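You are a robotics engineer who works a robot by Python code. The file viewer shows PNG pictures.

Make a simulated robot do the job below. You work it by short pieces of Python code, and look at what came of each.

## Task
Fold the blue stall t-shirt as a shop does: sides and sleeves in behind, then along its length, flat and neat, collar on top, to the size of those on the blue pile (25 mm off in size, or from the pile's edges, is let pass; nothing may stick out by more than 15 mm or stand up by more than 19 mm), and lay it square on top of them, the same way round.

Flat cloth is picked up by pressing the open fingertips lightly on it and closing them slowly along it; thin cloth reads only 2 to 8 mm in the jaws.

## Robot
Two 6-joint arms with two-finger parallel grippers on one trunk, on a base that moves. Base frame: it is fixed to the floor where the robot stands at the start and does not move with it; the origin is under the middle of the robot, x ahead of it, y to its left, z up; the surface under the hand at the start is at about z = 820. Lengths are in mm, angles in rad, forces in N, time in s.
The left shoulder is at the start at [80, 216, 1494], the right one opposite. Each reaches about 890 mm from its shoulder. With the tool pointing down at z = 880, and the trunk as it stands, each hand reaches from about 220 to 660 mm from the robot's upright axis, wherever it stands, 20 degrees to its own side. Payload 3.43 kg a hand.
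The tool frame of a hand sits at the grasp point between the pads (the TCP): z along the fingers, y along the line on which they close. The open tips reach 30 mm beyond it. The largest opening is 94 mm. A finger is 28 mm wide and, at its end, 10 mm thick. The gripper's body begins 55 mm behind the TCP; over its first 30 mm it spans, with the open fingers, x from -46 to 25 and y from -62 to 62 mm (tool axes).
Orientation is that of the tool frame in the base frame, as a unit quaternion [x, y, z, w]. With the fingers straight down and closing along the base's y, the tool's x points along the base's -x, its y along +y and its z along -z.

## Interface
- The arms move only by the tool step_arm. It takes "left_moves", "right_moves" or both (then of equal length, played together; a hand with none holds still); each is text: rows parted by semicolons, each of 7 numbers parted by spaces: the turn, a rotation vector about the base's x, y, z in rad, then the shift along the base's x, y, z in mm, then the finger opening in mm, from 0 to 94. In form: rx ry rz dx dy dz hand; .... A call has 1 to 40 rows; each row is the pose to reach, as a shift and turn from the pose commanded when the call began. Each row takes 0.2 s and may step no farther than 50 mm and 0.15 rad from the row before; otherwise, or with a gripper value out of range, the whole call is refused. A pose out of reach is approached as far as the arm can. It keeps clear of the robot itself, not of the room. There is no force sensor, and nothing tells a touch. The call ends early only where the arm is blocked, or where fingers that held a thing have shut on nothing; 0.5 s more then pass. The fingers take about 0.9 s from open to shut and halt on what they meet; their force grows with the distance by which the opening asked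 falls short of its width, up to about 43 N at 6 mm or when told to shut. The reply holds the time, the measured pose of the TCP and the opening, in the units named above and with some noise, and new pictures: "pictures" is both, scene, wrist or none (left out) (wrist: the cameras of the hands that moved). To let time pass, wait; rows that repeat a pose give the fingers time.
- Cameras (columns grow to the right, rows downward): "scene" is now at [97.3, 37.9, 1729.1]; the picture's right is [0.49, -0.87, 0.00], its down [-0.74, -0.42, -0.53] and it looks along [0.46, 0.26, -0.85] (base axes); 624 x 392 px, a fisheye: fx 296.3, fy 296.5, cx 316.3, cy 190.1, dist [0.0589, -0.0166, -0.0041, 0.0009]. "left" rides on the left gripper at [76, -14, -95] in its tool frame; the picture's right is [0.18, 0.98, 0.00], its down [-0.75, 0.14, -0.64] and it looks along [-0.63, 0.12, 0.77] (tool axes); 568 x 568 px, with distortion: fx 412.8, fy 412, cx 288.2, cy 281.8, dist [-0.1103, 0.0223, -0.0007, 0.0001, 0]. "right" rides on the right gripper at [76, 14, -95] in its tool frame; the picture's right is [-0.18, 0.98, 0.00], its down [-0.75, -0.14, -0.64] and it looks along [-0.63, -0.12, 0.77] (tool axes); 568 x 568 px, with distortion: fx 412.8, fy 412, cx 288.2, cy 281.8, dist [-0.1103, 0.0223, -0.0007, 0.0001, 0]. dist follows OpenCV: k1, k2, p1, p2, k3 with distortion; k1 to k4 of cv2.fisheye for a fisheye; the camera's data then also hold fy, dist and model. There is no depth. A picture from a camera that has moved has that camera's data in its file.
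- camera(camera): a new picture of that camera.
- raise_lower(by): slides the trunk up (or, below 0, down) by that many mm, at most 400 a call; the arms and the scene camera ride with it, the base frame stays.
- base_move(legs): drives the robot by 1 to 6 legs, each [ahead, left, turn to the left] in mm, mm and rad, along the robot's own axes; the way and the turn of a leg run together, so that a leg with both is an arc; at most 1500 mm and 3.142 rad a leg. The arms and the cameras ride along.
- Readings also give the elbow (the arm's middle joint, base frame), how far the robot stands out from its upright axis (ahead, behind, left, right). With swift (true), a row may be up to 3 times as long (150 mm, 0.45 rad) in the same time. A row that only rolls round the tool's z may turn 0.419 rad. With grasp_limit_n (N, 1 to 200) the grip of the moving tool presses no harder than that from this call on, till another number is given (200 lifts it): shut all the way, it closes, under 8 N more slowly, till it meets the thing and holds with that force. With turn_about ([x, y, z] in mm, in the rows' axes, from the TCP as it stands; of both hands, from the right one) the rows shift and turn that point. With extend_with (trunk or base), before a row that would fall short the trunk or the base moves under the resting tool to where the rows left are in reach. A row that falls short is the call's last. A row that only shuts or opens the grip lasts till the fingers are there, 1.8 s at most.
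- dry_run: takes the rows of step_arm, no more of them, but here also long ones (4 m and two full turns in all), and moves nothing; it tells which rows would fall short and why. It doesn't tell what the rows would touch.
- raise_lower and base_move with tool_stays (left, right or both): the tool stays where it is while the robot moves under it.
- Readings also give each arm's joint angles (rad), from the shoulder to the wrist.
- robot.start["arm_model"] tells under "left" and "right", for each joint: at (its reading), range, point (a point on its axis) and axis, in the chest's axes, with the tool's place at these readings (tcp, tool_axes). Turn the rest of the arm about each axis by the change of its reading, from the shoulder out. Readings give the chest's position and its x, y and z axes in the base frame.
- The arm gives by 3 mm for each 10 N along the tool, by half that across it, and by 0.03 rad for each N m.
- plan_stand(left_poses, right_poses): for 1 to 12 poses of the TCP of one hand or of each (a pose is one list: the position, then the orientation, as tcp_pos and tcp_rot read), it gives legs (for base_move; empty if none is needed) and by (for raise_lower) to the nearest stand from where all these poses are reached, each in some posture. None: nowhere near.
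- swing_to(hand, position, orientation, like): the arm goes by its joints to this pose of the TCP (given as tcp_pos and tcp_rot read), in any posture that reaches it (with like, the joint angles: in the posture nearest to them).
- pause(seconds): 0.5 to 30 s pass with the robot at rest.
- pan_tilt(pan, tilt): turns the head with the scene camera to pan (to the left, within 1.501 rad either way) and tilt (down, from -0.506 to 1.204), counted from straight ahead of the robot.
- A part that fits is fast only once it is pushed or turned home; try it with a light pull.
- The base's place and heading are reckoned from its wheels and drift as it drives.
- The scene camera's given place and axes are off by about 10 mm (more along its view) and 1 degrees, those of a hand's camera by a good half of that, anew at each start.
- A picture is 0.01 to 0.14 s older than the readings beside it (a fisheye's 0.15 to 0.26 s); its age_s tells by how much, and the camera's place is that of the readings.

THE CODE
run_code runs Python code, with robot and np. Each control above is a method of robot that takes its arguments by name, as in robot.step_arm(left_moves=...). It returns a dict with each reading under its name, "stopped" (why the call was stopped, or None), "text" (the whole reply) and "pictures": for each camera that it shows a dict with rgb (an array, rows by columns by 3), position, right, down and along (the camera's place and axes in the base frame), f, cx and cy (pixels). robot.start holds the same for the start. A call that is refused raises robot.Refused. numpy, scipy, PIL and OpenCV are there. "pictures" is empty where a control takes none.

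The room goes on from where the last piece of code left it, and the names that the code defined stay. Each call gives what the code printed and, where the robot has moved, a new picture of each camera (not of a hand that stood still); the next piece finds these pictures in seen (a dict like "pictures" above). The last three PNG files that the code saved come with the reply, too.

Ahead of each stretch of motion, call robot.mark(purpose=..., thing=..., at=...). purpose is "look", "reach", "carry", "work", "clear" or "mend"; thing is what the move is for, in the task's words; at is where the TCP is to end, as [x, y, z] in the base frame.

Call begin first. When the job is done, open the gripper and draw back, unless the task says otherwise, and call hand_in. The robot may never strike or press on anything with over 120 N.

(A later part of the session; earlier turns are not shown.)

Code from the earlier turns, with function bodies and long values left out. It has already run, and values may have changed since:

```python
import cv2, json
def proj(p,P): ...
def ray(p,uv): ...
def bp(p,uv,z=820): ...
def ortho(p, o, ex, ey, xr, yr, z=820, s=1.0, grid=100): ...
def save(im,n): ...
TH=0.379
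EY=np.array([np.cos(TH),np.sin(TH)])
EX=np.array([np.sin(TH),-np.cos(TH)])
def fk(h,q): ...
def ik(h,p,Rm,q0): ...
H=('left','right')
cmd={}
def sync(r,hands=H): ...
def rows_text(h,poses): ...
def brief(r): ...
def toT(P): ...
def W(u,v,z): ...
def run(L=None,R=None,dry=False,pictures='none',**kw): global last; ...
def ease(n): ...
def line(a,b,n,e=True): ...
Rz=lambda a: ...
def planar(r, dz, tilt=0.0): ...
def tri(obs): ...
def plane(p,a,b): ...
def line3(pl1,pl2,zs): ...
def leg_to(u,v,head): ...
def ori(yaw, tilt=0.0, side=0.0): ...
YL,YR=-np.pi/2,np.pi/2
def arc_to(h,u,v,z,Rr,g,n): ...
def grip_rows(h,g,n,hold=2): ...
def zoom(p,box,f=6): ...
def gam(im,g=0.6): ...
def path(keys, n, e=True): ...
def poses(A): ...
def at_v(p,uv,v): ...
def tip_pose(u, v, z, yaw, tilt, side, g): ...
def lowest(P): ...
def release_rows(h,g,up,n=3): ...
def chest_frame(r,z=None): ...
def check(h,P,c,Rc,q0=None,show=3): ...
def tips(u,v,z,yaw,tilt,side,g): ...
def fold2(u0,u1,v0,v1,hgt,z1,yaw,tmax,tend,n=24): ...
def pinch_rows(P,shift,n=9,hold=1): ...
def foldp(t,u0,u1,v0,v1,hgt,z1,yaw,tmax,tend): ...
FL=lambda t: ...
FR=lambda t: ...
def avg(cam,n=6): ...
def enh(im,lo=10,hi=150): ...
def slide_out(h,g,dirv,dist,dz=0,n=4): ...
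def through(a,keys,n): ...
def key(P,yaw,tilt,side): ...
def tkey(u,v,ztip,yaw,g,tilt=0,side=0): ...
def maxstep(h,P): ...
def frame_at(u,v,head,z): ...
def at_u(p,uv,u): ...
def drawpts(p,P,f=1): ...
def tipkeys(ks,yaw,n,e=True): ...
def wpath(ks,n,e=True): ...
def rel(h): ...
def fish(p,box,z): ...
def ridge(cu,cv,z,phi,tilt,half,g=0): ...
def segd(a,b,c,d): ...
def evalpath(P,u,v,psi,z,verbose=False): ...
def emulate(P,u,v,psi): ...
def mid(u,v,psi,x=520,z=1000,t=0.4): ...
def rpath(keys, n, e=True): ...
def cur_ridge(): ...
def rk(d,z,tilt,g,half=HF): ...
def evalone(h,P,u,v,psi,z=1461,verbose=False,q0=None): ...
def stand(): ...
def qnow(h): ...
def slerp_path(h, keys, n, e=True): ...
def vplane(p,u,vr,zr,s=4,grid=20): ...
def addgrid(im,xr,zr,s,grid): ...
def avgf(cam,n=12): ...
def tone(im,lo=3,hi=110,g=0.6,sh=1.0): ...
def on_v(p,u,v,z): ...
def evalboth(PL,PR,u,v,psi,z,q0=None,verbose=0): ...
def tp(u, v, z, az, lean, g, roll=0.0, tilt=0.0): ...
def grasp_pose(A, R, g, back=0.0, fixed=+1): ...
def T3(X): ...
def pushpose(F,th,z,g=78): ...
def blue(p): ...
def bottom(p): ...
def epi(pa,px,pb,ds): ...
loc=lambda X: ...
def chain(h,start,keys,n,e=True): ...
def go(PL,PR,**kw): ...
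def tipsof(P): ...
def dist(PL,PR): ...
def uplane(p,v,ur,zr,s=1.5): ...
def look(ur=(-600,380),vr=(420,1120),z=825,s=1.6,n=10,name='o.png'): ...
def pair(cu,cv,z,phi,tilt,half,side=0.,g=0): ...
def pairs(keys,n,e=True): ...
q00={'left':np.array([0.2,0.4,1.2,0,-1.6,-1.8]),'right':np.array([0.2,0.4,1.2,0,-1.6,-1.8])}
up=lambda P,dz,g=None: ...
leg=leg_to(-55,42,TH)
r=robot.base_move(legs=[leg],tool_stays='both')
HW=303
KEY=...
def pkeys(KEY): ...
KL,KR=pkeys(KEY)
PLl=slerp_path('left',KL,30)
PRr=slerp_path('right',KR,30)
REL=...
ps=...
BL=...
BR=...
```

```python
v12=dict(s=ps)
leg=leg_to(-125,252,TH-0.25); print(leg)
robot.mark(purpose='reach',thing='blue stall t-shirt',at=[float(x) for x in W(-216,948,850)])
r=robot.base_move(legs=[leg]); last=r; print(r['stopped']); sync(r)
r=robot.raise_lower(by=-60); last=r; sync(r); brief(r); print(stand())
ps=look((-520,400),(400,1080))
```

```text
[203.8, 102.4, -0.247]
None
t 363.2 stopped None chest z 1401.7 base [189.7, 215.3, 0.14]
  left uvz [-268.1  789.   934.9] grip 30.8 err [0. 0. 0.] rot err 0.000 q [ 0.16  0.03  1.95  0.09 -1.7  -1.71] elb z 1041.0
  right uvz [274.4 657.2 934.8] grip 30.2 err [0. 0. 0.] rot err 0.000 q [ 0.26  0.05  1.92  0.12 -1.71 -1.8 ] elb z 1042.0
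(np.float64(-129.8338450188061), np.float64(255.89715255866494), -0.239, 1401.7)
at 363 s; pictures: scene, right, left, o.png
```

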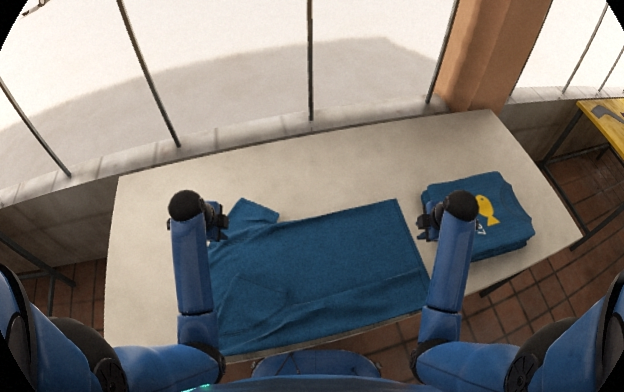

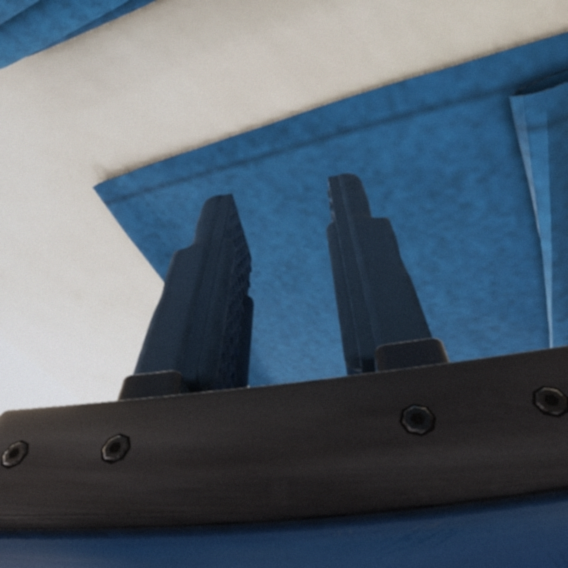

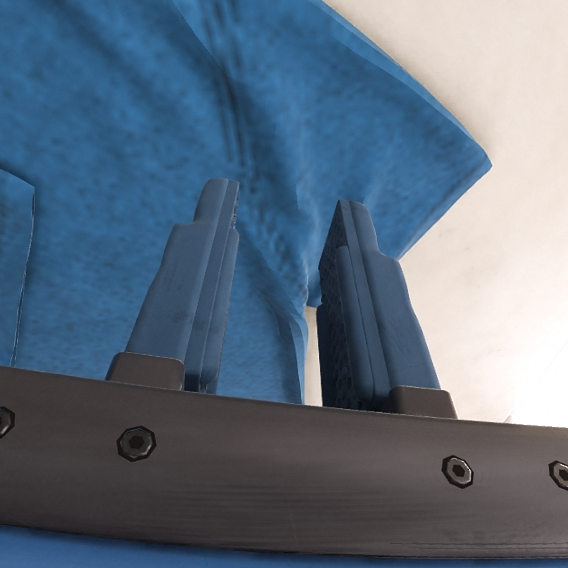

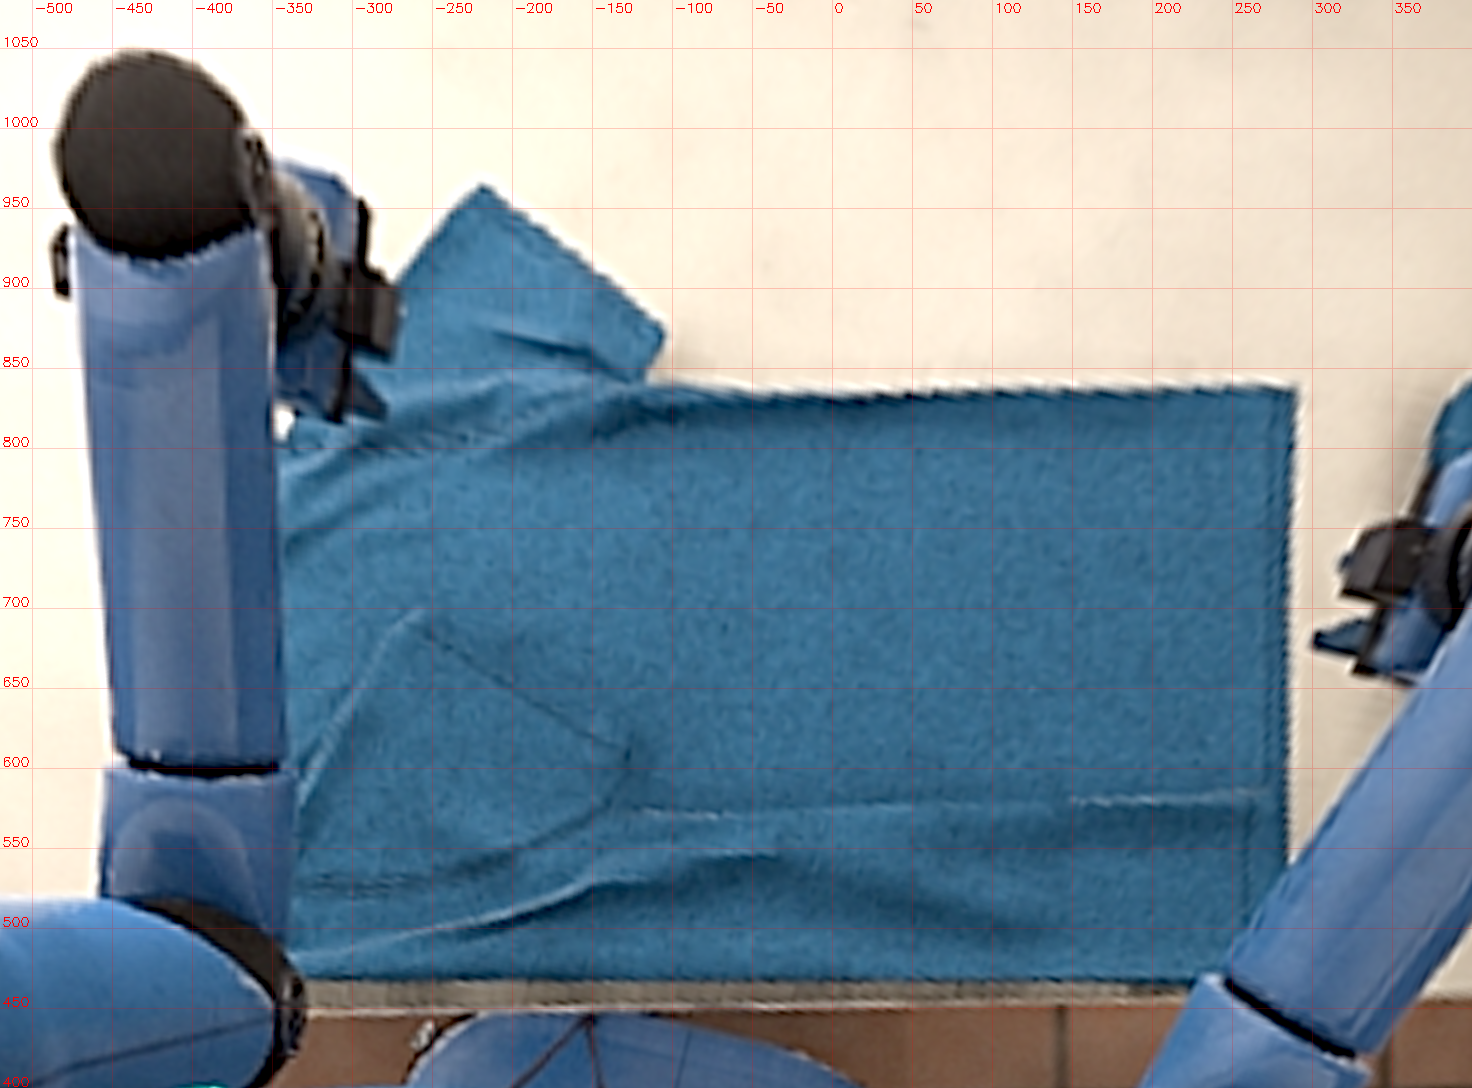

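```python
aL=tips(-222,950,880,YL,0,0,34); aR=tips(268,826,880,YR,0,0,34)
PLl=slerp_path('left',[aL],8); PRr=slerp_path('right',[aR],8)
if go(PLl,PRr):
    pl=avgf('left',5); pr=avgf('right',5); v13=dict(l=pl,r=pr)
    a=addgrid(tone(ortho(pl,(0,0),EX,EY,(-290,-160),(880,1010),z=825,s=6,grid=0),lo=5,hi=220,g=0.7,sh=0.7),(-290,-160),(880,1010),6,10)
    b=addgrid(tone(ortho(pr,(0,0),EX,EY,(200,330),(760,890),z=825,s=6,grid=0),lo=5,hi=220,g=0.7,sh=0.7),(200,330),(760,890),6,10)
    save(np.hstack([a,b]),'o.png')
```

```text
every row is in reach
t 365.6 stopped None chest z 1401.7 base [189.6, 215.2, 0.14]
  left uvz [-222.2  950.2  909.5] grip 33.8 err [ 0.2  0.3 -0.5] rot err 0.002 q [ 0.07  0.68  0.92  0.   -1.6  -1.4 ] elb z 1143.0
  right uvz [267.8 826.2 909.6] grip 33.1 err [ 0.2  0.3 -0.4] rot err 0.002 q [ 0.06  0.66  0.96  0.   -1.62 -1.87] elb z 1137.0
at 366 s; pictures: scene, right, left, o.png
```

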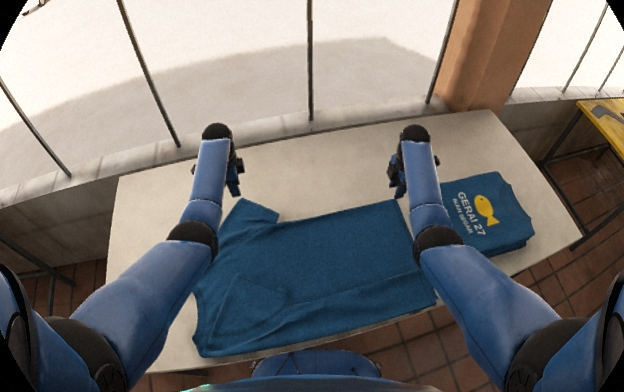

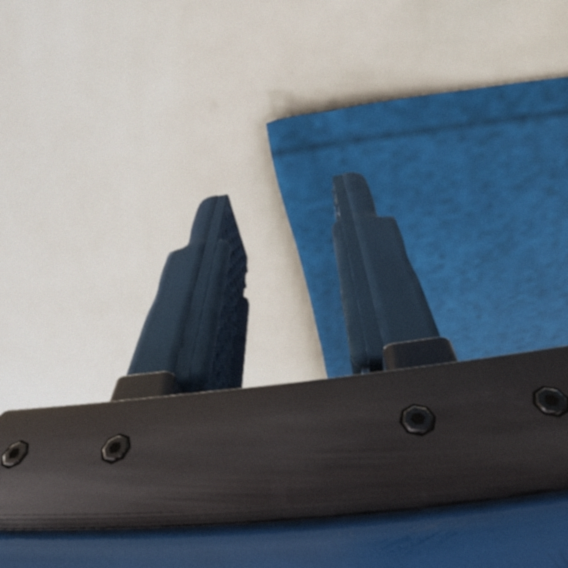

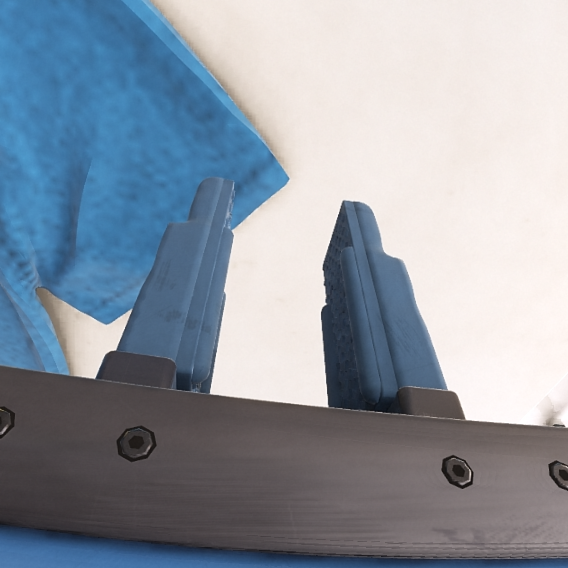

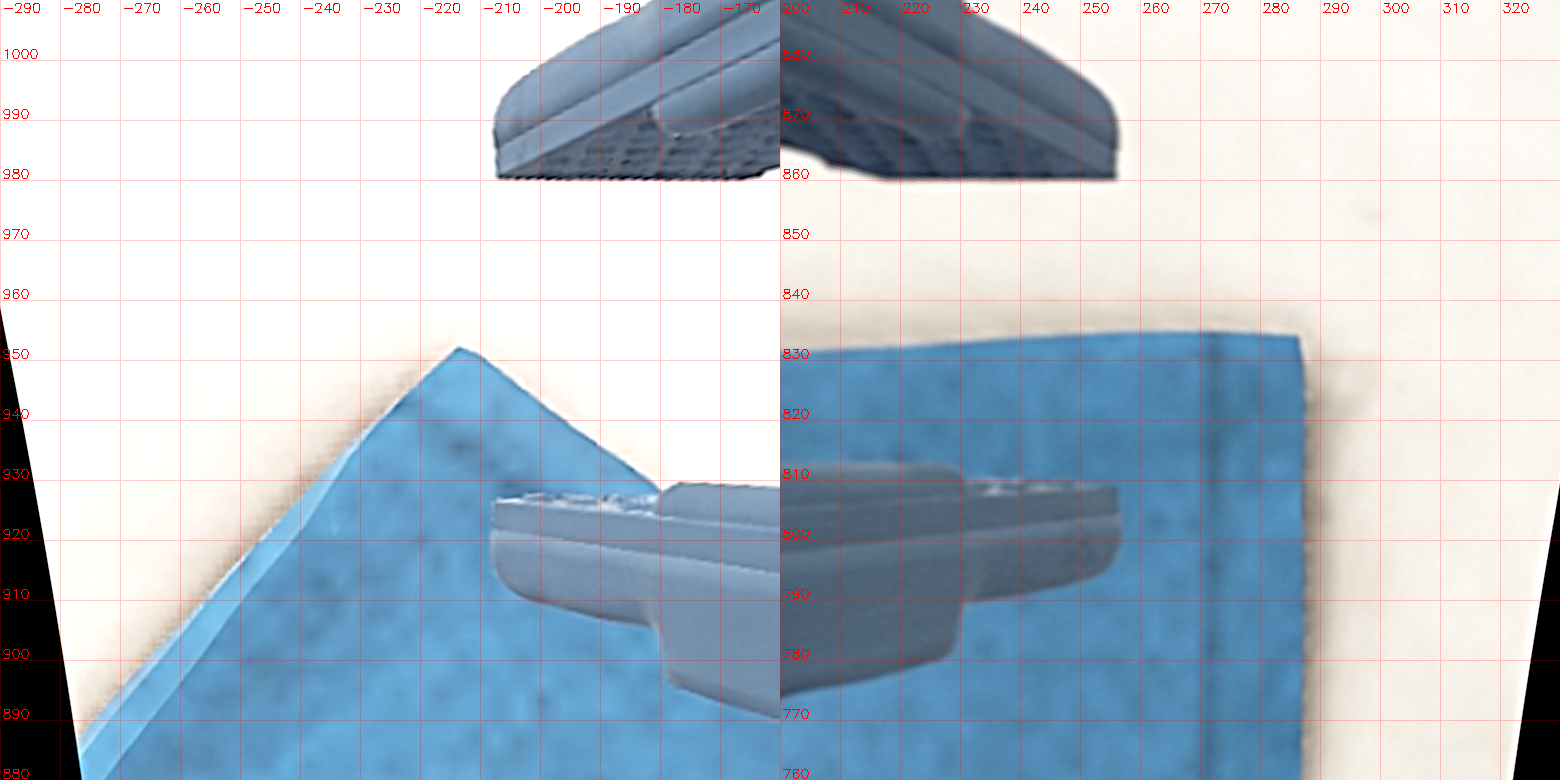

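```python
gL=tips(-216,943.5,820,YL,0,0,34); gR=tips(268,826,820,YR,0,0,33)
PLl=slerp_path('left',[up(gL,22),gL],6); PRr=slerp_path('right',[up(gR,22),gR],6)
robot.mark(purpose='reach',thing='blue stall t-shirt',at=[float(x) for x in gL[0]])
if go(PLl,PRr):
    run([up(gL,0,0)],[up(gR,0,0)])
    pl=avgf('left',3); pr=avgf('right',3)
    crop=lambda p,f=4:tone(cv2.resize(p['rgb'][90:290,190:390],None,fx=f,fy=f,interpolation=cv2.INTER_CUBIC),lo=0,hi=200,g=0.6,sh=0.5)
    save(np.hstack([crop(pl),crop(pr)]),'w.png')
```

```text
every row is in reach
t 367.2 stopped None chest z 1401.9 base [189.7, 215.3, 0.14]
  left uvz [-215.8  943.8  852.3] grip 33.7 err [ 0.4 -0.1  2.3] rot err 0.002 q [ 0.05  0.72  0.66  0.   -1.38 -1.39] elb z 1153.0
  right uvz [267.8 826.2 852.6] grip 33.1 err [0.2 0.3 2.6] rot err 0.002 q [ 0.06  0.71  0.67  0.   -1.38 -1.87] elb z 1152.0
t 368.0 stopped None chest z 1401.7 base [189.6, 215.2, 0.14]
  left uvz [-215.7  943.7  852.3] grip 2.3 err [ 0.3 -0.3  2.3] rot err 0.002 q [ 0.05  0.72  0.67  0.   -1.39 -1.39] elb z 1153.0
  right uvz [267.8 825.5 852.5] grip 2.3 err [-0.5 -0.   2.5] rot err 0.002 q [ 0.06  0.71  0.68 -0.   -1.39 -1.87] elb z 1151.0
at 368 s; pictures: scene, right, left, w.png
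```

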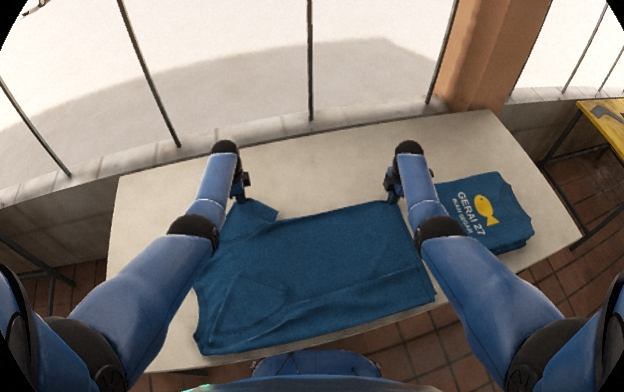

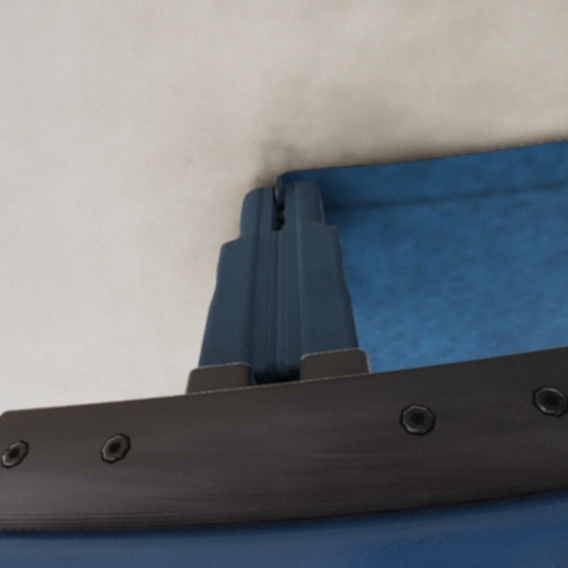

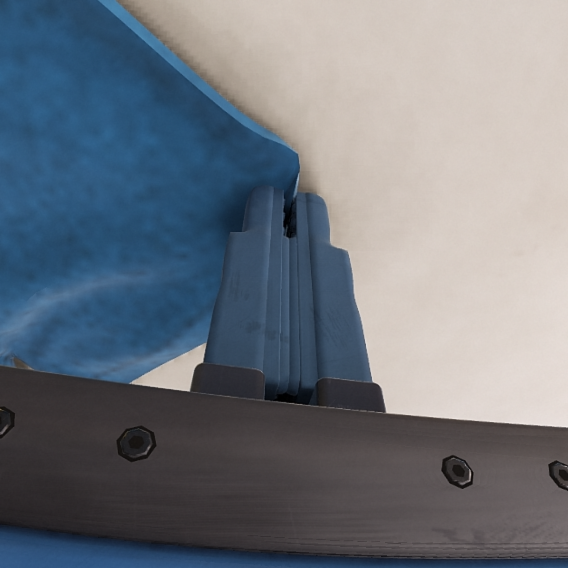

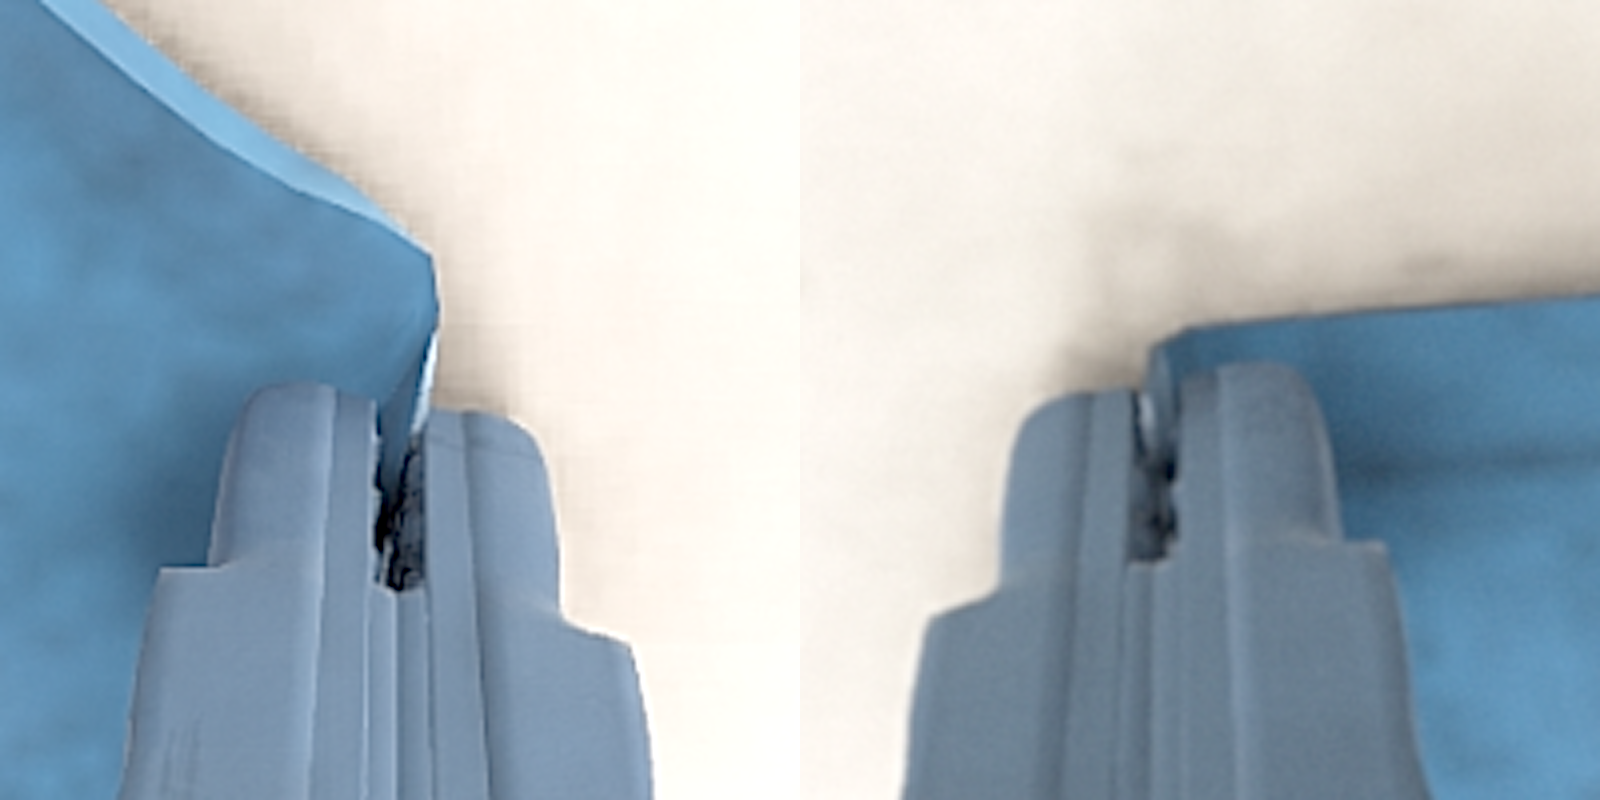

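```python
import time
print({k:(np.round(T3(v[0]),1),v[2]) for k,v in cmd.items()})
p=look((-520,850),(400,1100),821,1.0)
```

```text
{'left': (array([-216. ,  943.5,  850. ]), 0), 'right': (array([268., 826., 850.]), 0)}
at 368 s; pictures: o.png
```

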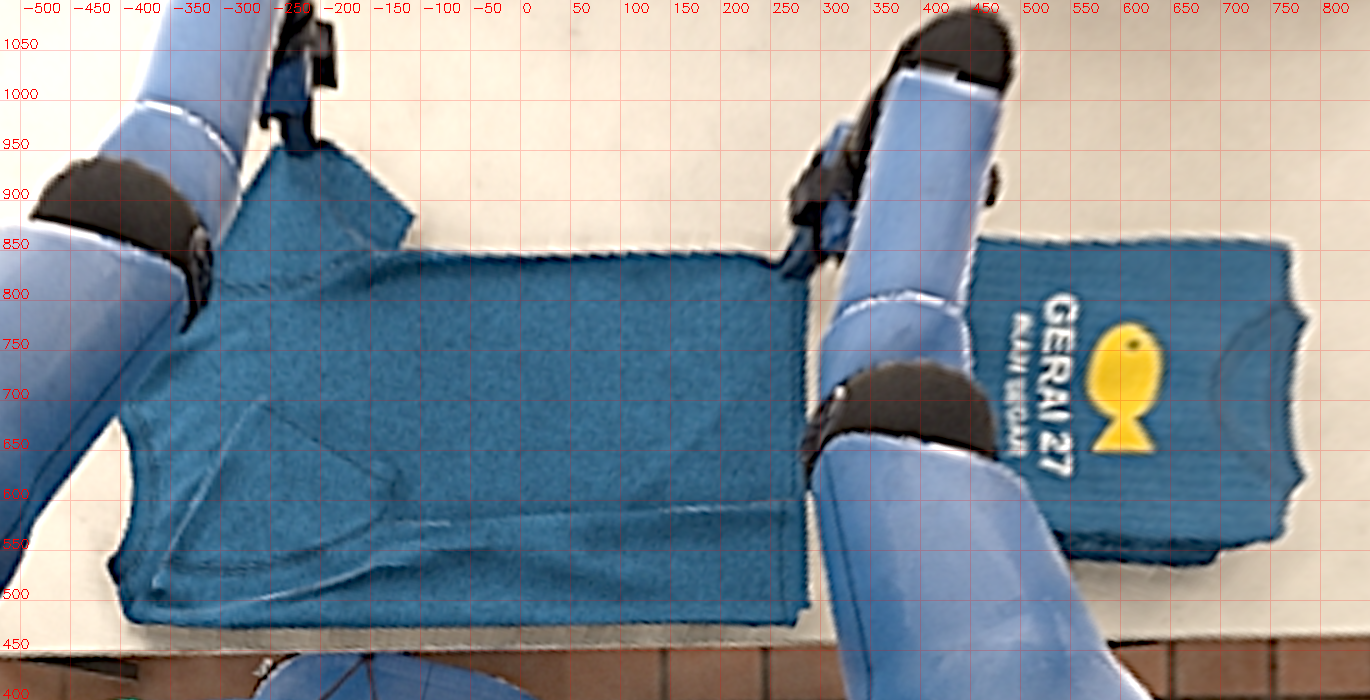

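```python
def arcb(th):
    s=th/np.pi
    RL=np.interp(s,[0,.25,.5,1],[199.5,188,180,176]); RR=np.interp(s,[0,.25,.5,1],[82,72,66,60])
    tl=np.interp(s,[0,.15,.5,.75,1],[0,.1,.45,.42,.33]); tr=np.interp(s,[0,.15,.5,1],[0,.03,.3,.5])
    sp=4*min(1,s*2)
    L=tips(-216-sp,744+RL*np.cos(th),820+RL*np.sin(th)+ (8*s),YL,tl,0,0)
    R=tips(268+sp,744+RR*np.cos(th),820+RR*np.sin(th)+(8*s),YR,tr,0,0)
    return L,R
n=26
ss=np.linspace(0,1,n+1)[1:]
ee=0.5-0.5*np.cos(np.pi*ss); ee=0.6*ee+0.4*ss
ths=ee*np.radians(158)
PL=[arcb(t)[0] for t in ths]; PR=[arcb(t)[1] for t in ths]
print(maxstep('left',PL),maxstep('right',PR))
print(np.round(tipsof(PL[-1]),1),np.round(tipsof(PR[-1]),1))
print(stand())
r=run(PL,PR,dry=True); print(r['text'] if isinstance(r,dict) else r)
```

```text
(np.float64(27.2), 0.045) (np.float64(10.8), 0.035)
[457.4 418.9 893.3] [738.9   1.5 850. ]
(np.float64(-129.77794067158808), np.float64(255.76724988755257), -0.239, 1401.7)
every row is in reach
every row is in reach
at 368 s; pictures: scene
```

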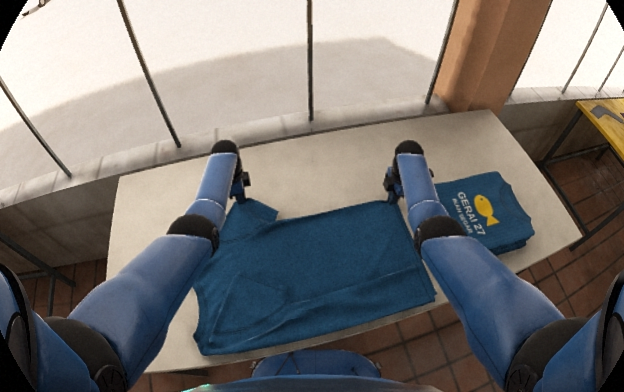

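```python
robot.mark(purpose='work',thing='blue stall t-shirt: fold far side and sleeve in',at=[float(x) for x in PL[-1][0]])
r=go(PL,PR)
brief(r)
p=look((-520,500),(400,1000),824,1.4)
```

```text
every row is in reach
t 373.9 stopped None chest z 1401.7 base [189.7, 215.3, 0.14]
  left uvz [-220.   569.1  920.6] grip 2.3 err [ 0.1  0.  -0.6] rot err 0.005 q [-0.51 -0.59  2.37 -0.25 -1.5  -0.85] elb z 1080.0
  right uvz [271.8 673.5 876.5] grip 2.2 err [-0.4  0.  -0.5] rot err 0.003 q [ 0.28 -0.02  1.78  0.22 -1.36 -2.1 ] elb z 1039.0
t 373.9 stopped None chest z 1401.7 base [189.7, 215.3, 0.14]
  left uvz [-220.   569.1  920.6] grip 2.3 err [ 0.1  0.  -0.6] rot err 0.005 q [-0.51 -0.59  2.37 -0.25 -1.5  -0.85] elb z 1080.0
  right uvz [271.8 673.5 876.5] grip 2.2 err [-0.4  0.  -0.5] rot err 0.003 q [ 0.28 -0.02  1.78  0.22 -1.36 -2.1 ] elb z 1039.0
at 374 s; pictures: scene, right, left, o.png
```

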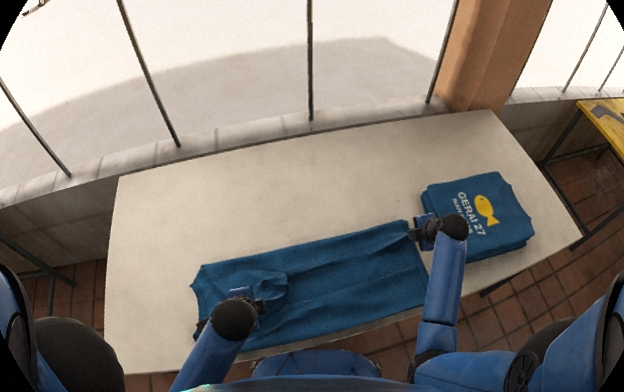

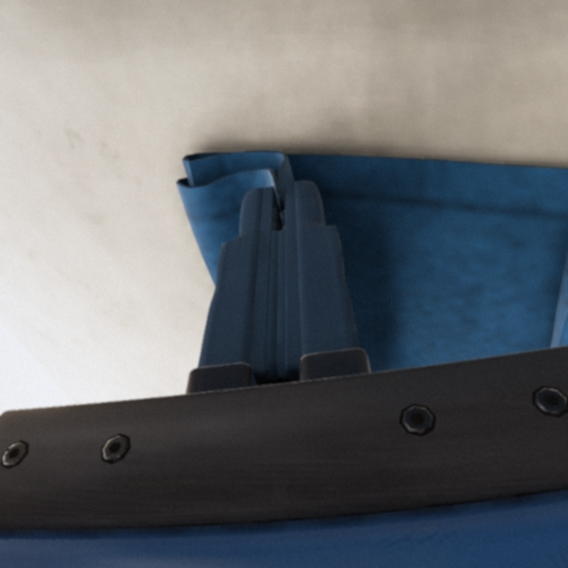

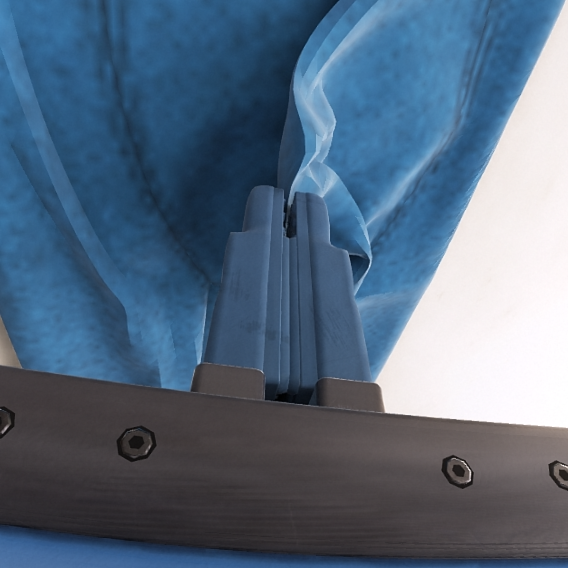

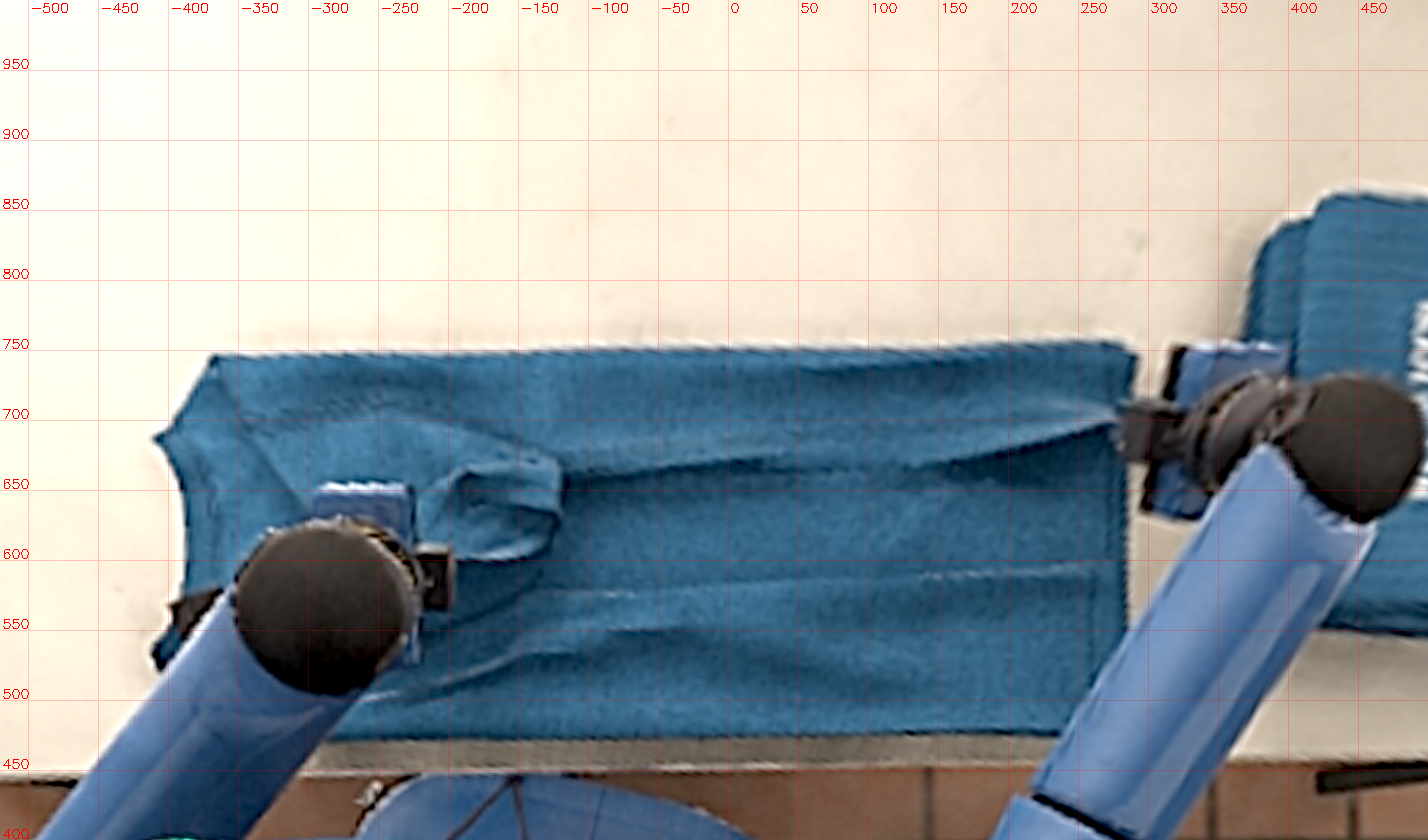

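```python
p=look((-420,-20),(480,780),828,3.2,n=14)
pl=avg('left',6); save(gam(pl['rgb']) if False else pl['rgb'],'l.png')
print(np.round(T3(pl['position']),1), np.round(T3(pl['along'])-T3(np.zeros(3)),2), np.round(T3(pl['right'])-T3(np.zeros(3)),2))
```

```text
[-296.5  521.  1004.1] [ 0.6  0.4 -0.7] [-0.2  0.9  0.4]
at 374 s; pictures: o.png, l.png
```

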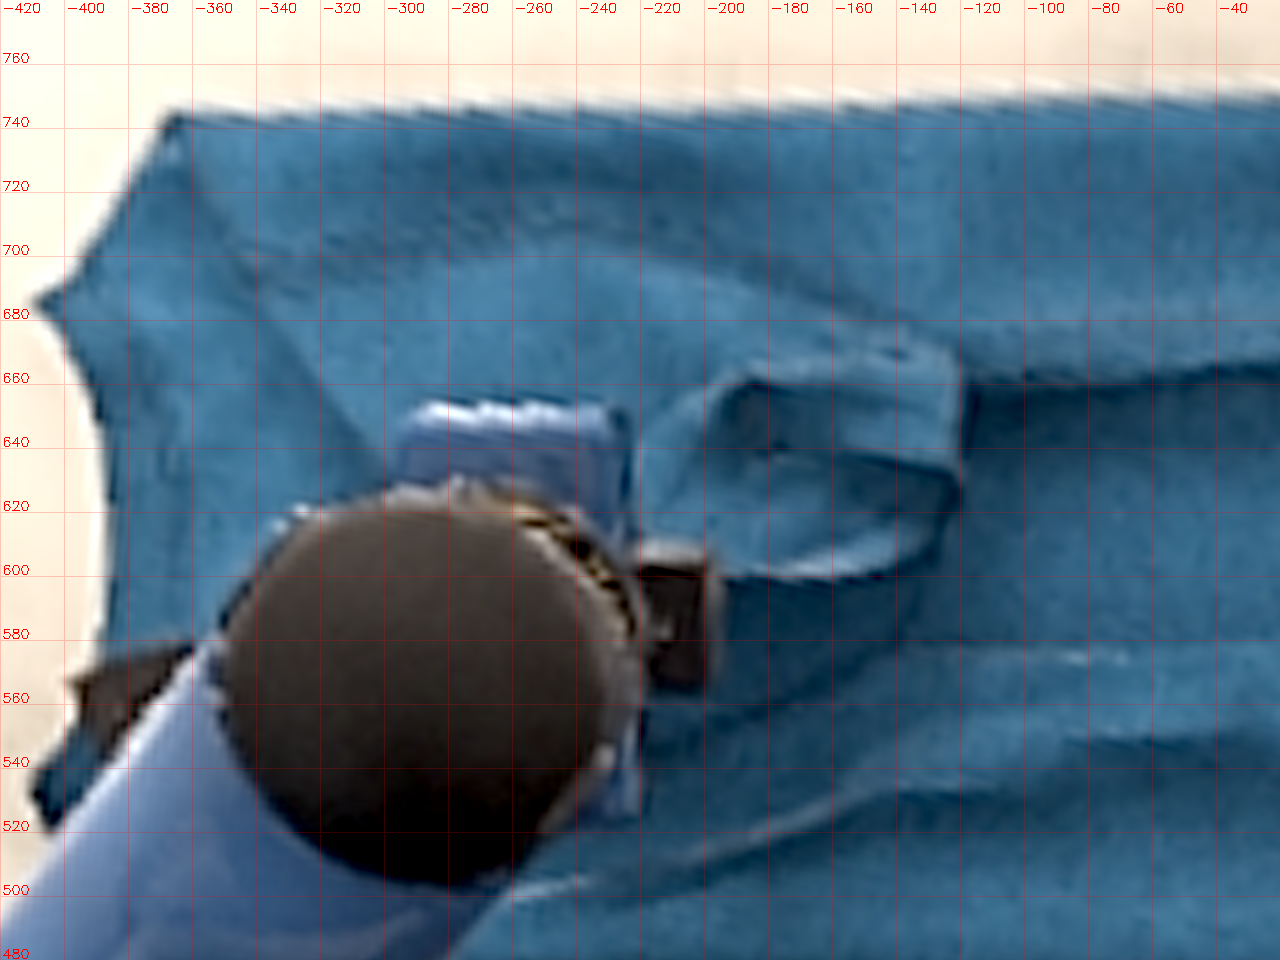

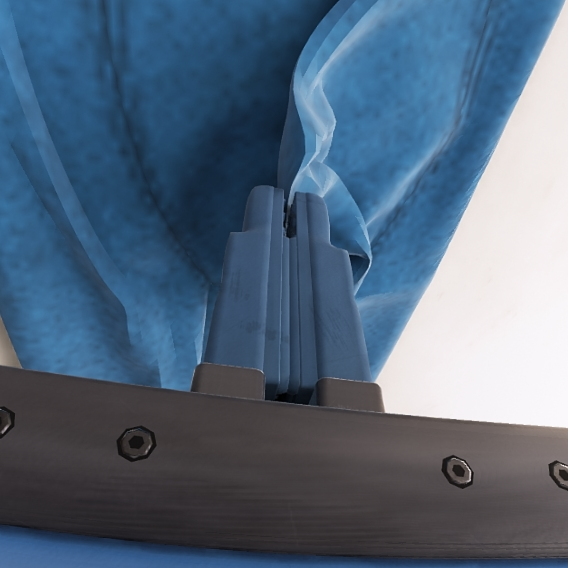

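```python
PL=chain('left',cmd['left'],[tips(-221,566,865,YL,.36,0,0),tips(-222,558,846,YL,.36,0,0)],6) if False else slerp_path('left',[tips(-221,566,865,YL,.36,0,0),tips(-222,559,846,YL,.36,0,0)],6)
PR=slerp_path('right',[tips(272,686,844,YR,.5,0,0),tips(272,685,838,YR,.5,0,0)],6)
print(len(PL),len(PR),np.round(T3(tipsof(cmd['left'])),1),np.round(T3(tipsof(cmd['right'])),1))
print([np.round(T3(tipsof(P)),0) for P in PL])
robot.mark(purpose='work',thing='blue stall t-shirt: lay far side and sleeve flat',at=[float(x) for x in PL[-1][0]])
r=go(PL,PR)
p=look((-440,320),(440,800),826,1.9,n=14)
```

```text
6 6 [-220.   579.9  893.3] [272. 687. 850.]
[array([-220.,  577.,  889.]), array([-220.,  573.,  881.]), array([-221.,  569.,  872.]), array([-221.,  565.,  862.]), array([-222.,  561.,  852.]), array([-222.,  559.,  846.])]
every row is in reach
t 375.9 stopped None chest z 1401.7 base [189.7, 215.3, 0.14]
  left uvz [-222.2  548.5  873.3] grip 2.3 err [-0.1  0.2 -0.8] rot err 0.005 q [-0.57 -0.63  2.25 -0.26 -1.37 -0.74] elb z 1088.0
  right uvz [272.3 670.5 863.5] grip 2.2 err [ 0.  -0.3 -0.8] rot err 0.006 q [ 0.3  -0.05  1.76  0.26 -1.27 -2.14] elb z 1038.0
at 377 s; pictures: scene, right, left, o.png
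```

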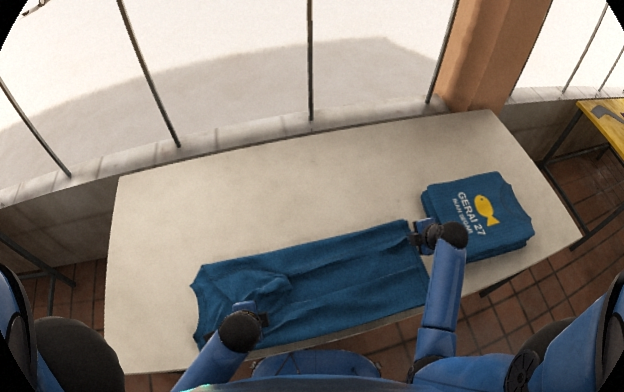

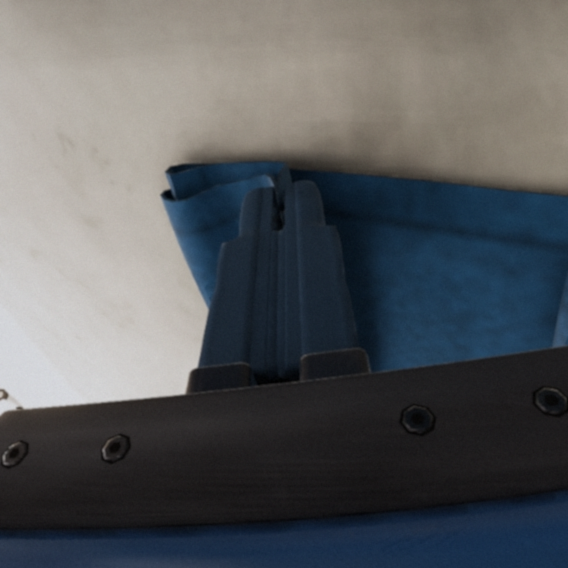

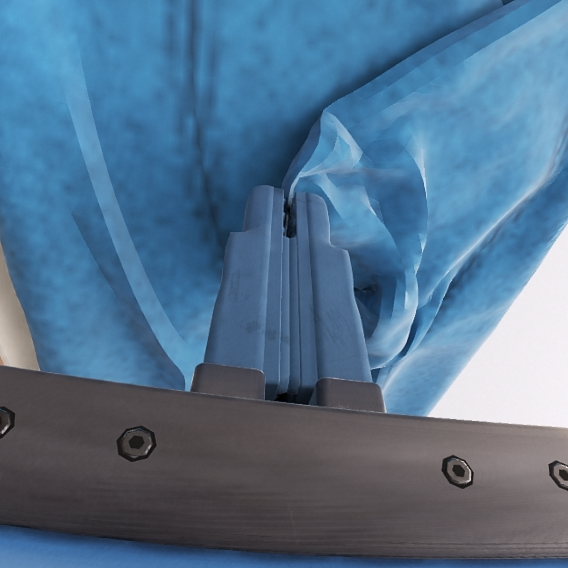

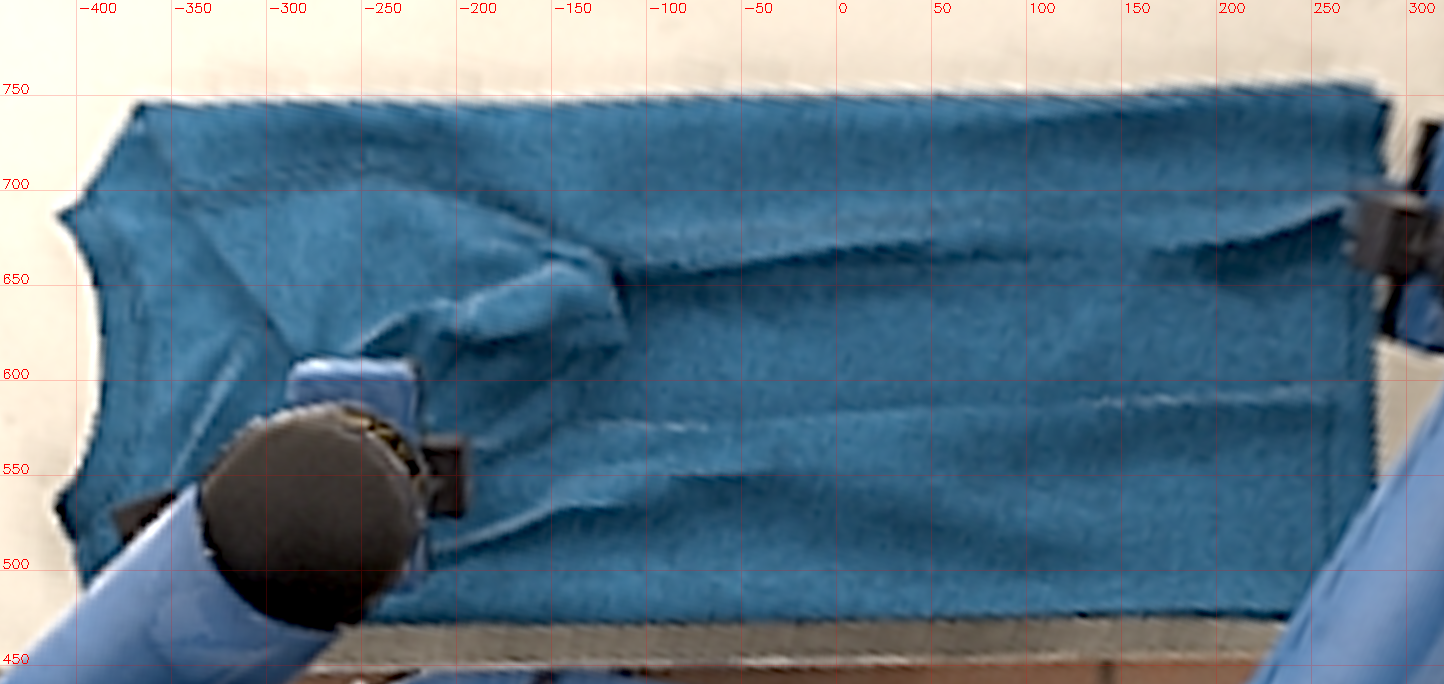

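```python
p=look((-340,-60),(520,720),832,4.5,n=16)
pl=avg('left',8)
im=zoom(pl,(240,40,568,420),3)
print(type(im))
try: save(im,'l.png')
except Exception as e: print(e)
```

```text
<class 'numpy.ndarray'>
at 381 s; pictures: o.png, l.png
```

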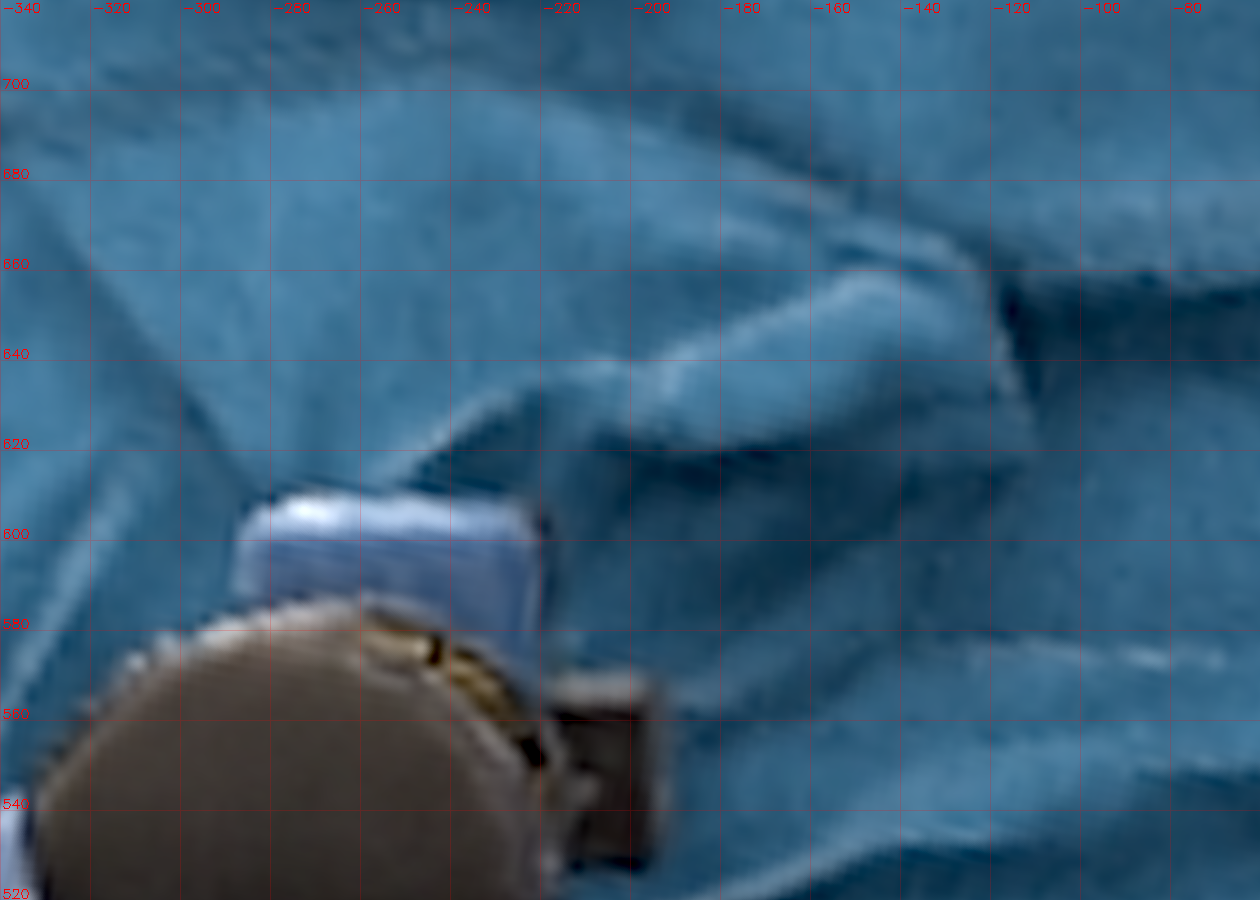

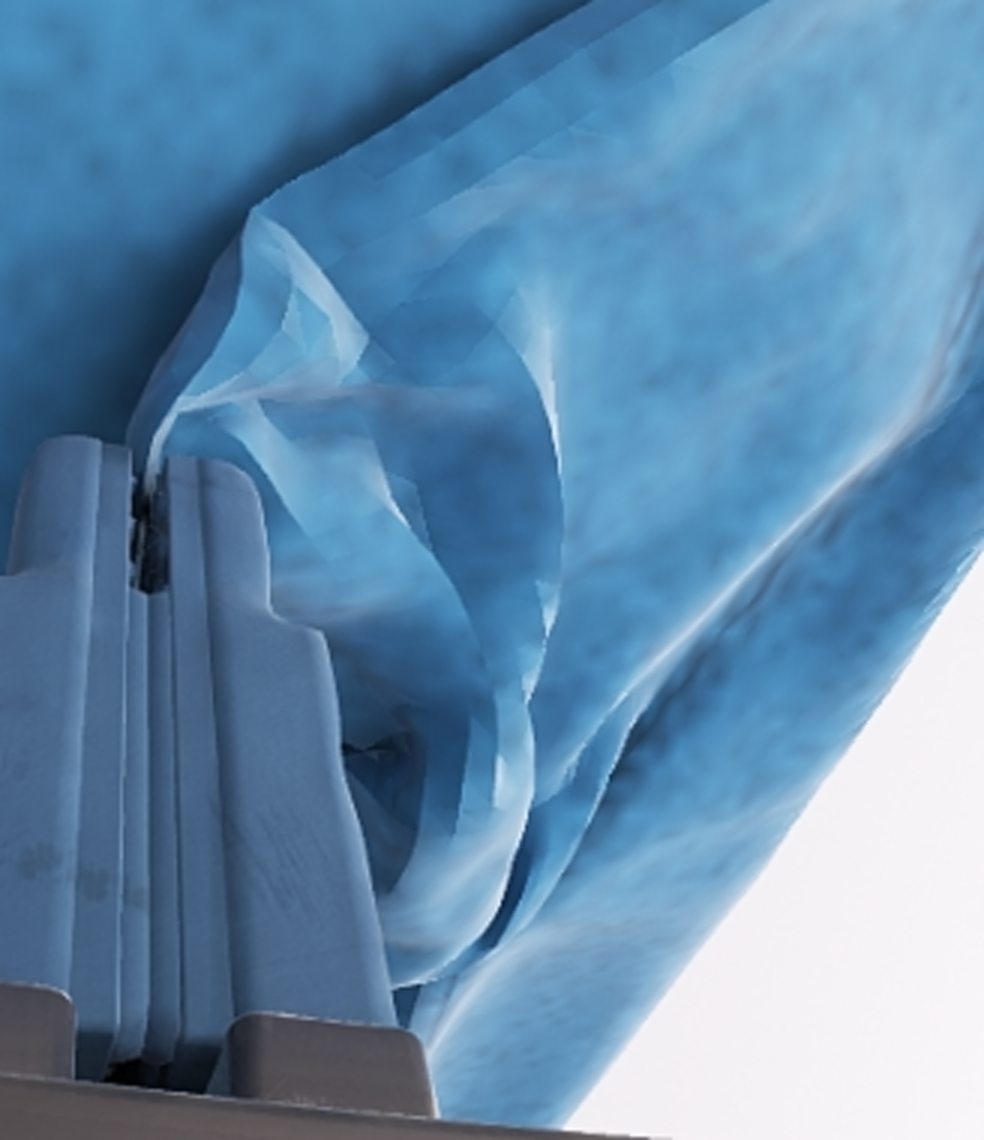

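```python
pts={'kink':(260,210),'k2':(360,345),'r1':(520,280),'r2':(555,440),'r3':(545,610),'r4':(520,790),'r5':(440,960),'hole':(380,760),'e_top':(590,0),'near':(175,410),'f1':(250,400),'f2':(400,510),'f3':(480,660)}
for k,(x,y) in pts.items():
    uv=(240+x/3,40+y/3)
    print(k,[tuple(np.round(T3(bp(pl,uv,z))[:2]).astype(int)) for z in (828,840,852,864)])
print(np.round(T3(p['position'])))
im1=ortho(pl,W(0,0,0),EX,EY,(-340,-60),(520,720),z=838,s=4.5,grid=20)
save(im1,'l.png')
```

```text
Traceback (most recent call last):
  File "code142", line 4, in <module>
    print(k,[tuple(np.round(T3(bp(pl,uv,z))[:2]).astype(int)) for z in (828,840,852,864)])
                            ~~^^^^^^^^^^^^^
  File "code86", line 2, in T3
    def T3(X): return np.round(np.r_[toT(X),X[2]],1)
                                            ~^^^
IndexError: index 2 is out of bounds for axis 0 with size 1
at 381 s; pictures: none, as the robot has not moved
```

```python
def bpT(p,uv,z):
    X=np.asarray(bp(p,uv,z)).reshape(-1,3)[0]; return np.array(toT(X))
for k,(x,y) in pts.items():
    uv=(240+x/3,40+y/3)
    print(k,[tuple(int(a) for a in np.round(bpT(pl,uv,z))) for z in (828,840,852,864)])
print(np.round(T3(p['position'])))
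im1=ortho(pl,W(0,0,0),EX,EY,(-340,-60),(520,720),z=838,s=4.5,grid=20)
save(im1,'l.png')
```

```text
kink [(-258, 574), (-262, 567), (-265, 560), (-269, 554)]
k2 [(-241, 593), (-247, 584), (-252, 576), (-257, 568)]
r1 [(-251, 615), (-256, 604), (-260, 594), (-265, 583)]
r2 [(-227, 632), (-234, 620), (-241, 608), (-247, 596)]
r3 [(-195, 646), (-205, 632), (-214, 619), (-224, 606)]
r4 [(-150, 662), (-164, 647), (-177, 632), (-191, 617)]
r5 [(-95, 665), (-114, 649), (-133, 634), (-152, 619)]
hole [(-163, 624), (-176, 612), (-189, 601), (-201, 590)]
e_top [(-286, 610), (-287, 600), (-288, 590), (-290, 580)]
near [(-232, 569), (-238, 562), (-244, 556), (-250, 550)]
f1 [(-233, 579), (-239, 572), (-245, 565), (-252, 558)]
f2 [(-216, 608), (-223, 599), (-231, 589), (-239, 579)]
f3 [(-185, 636), (-196, 624), (-206, 611), (-217, 599)]
[-103.  364. 1642.]
at 381 s; pictures: l.png
```

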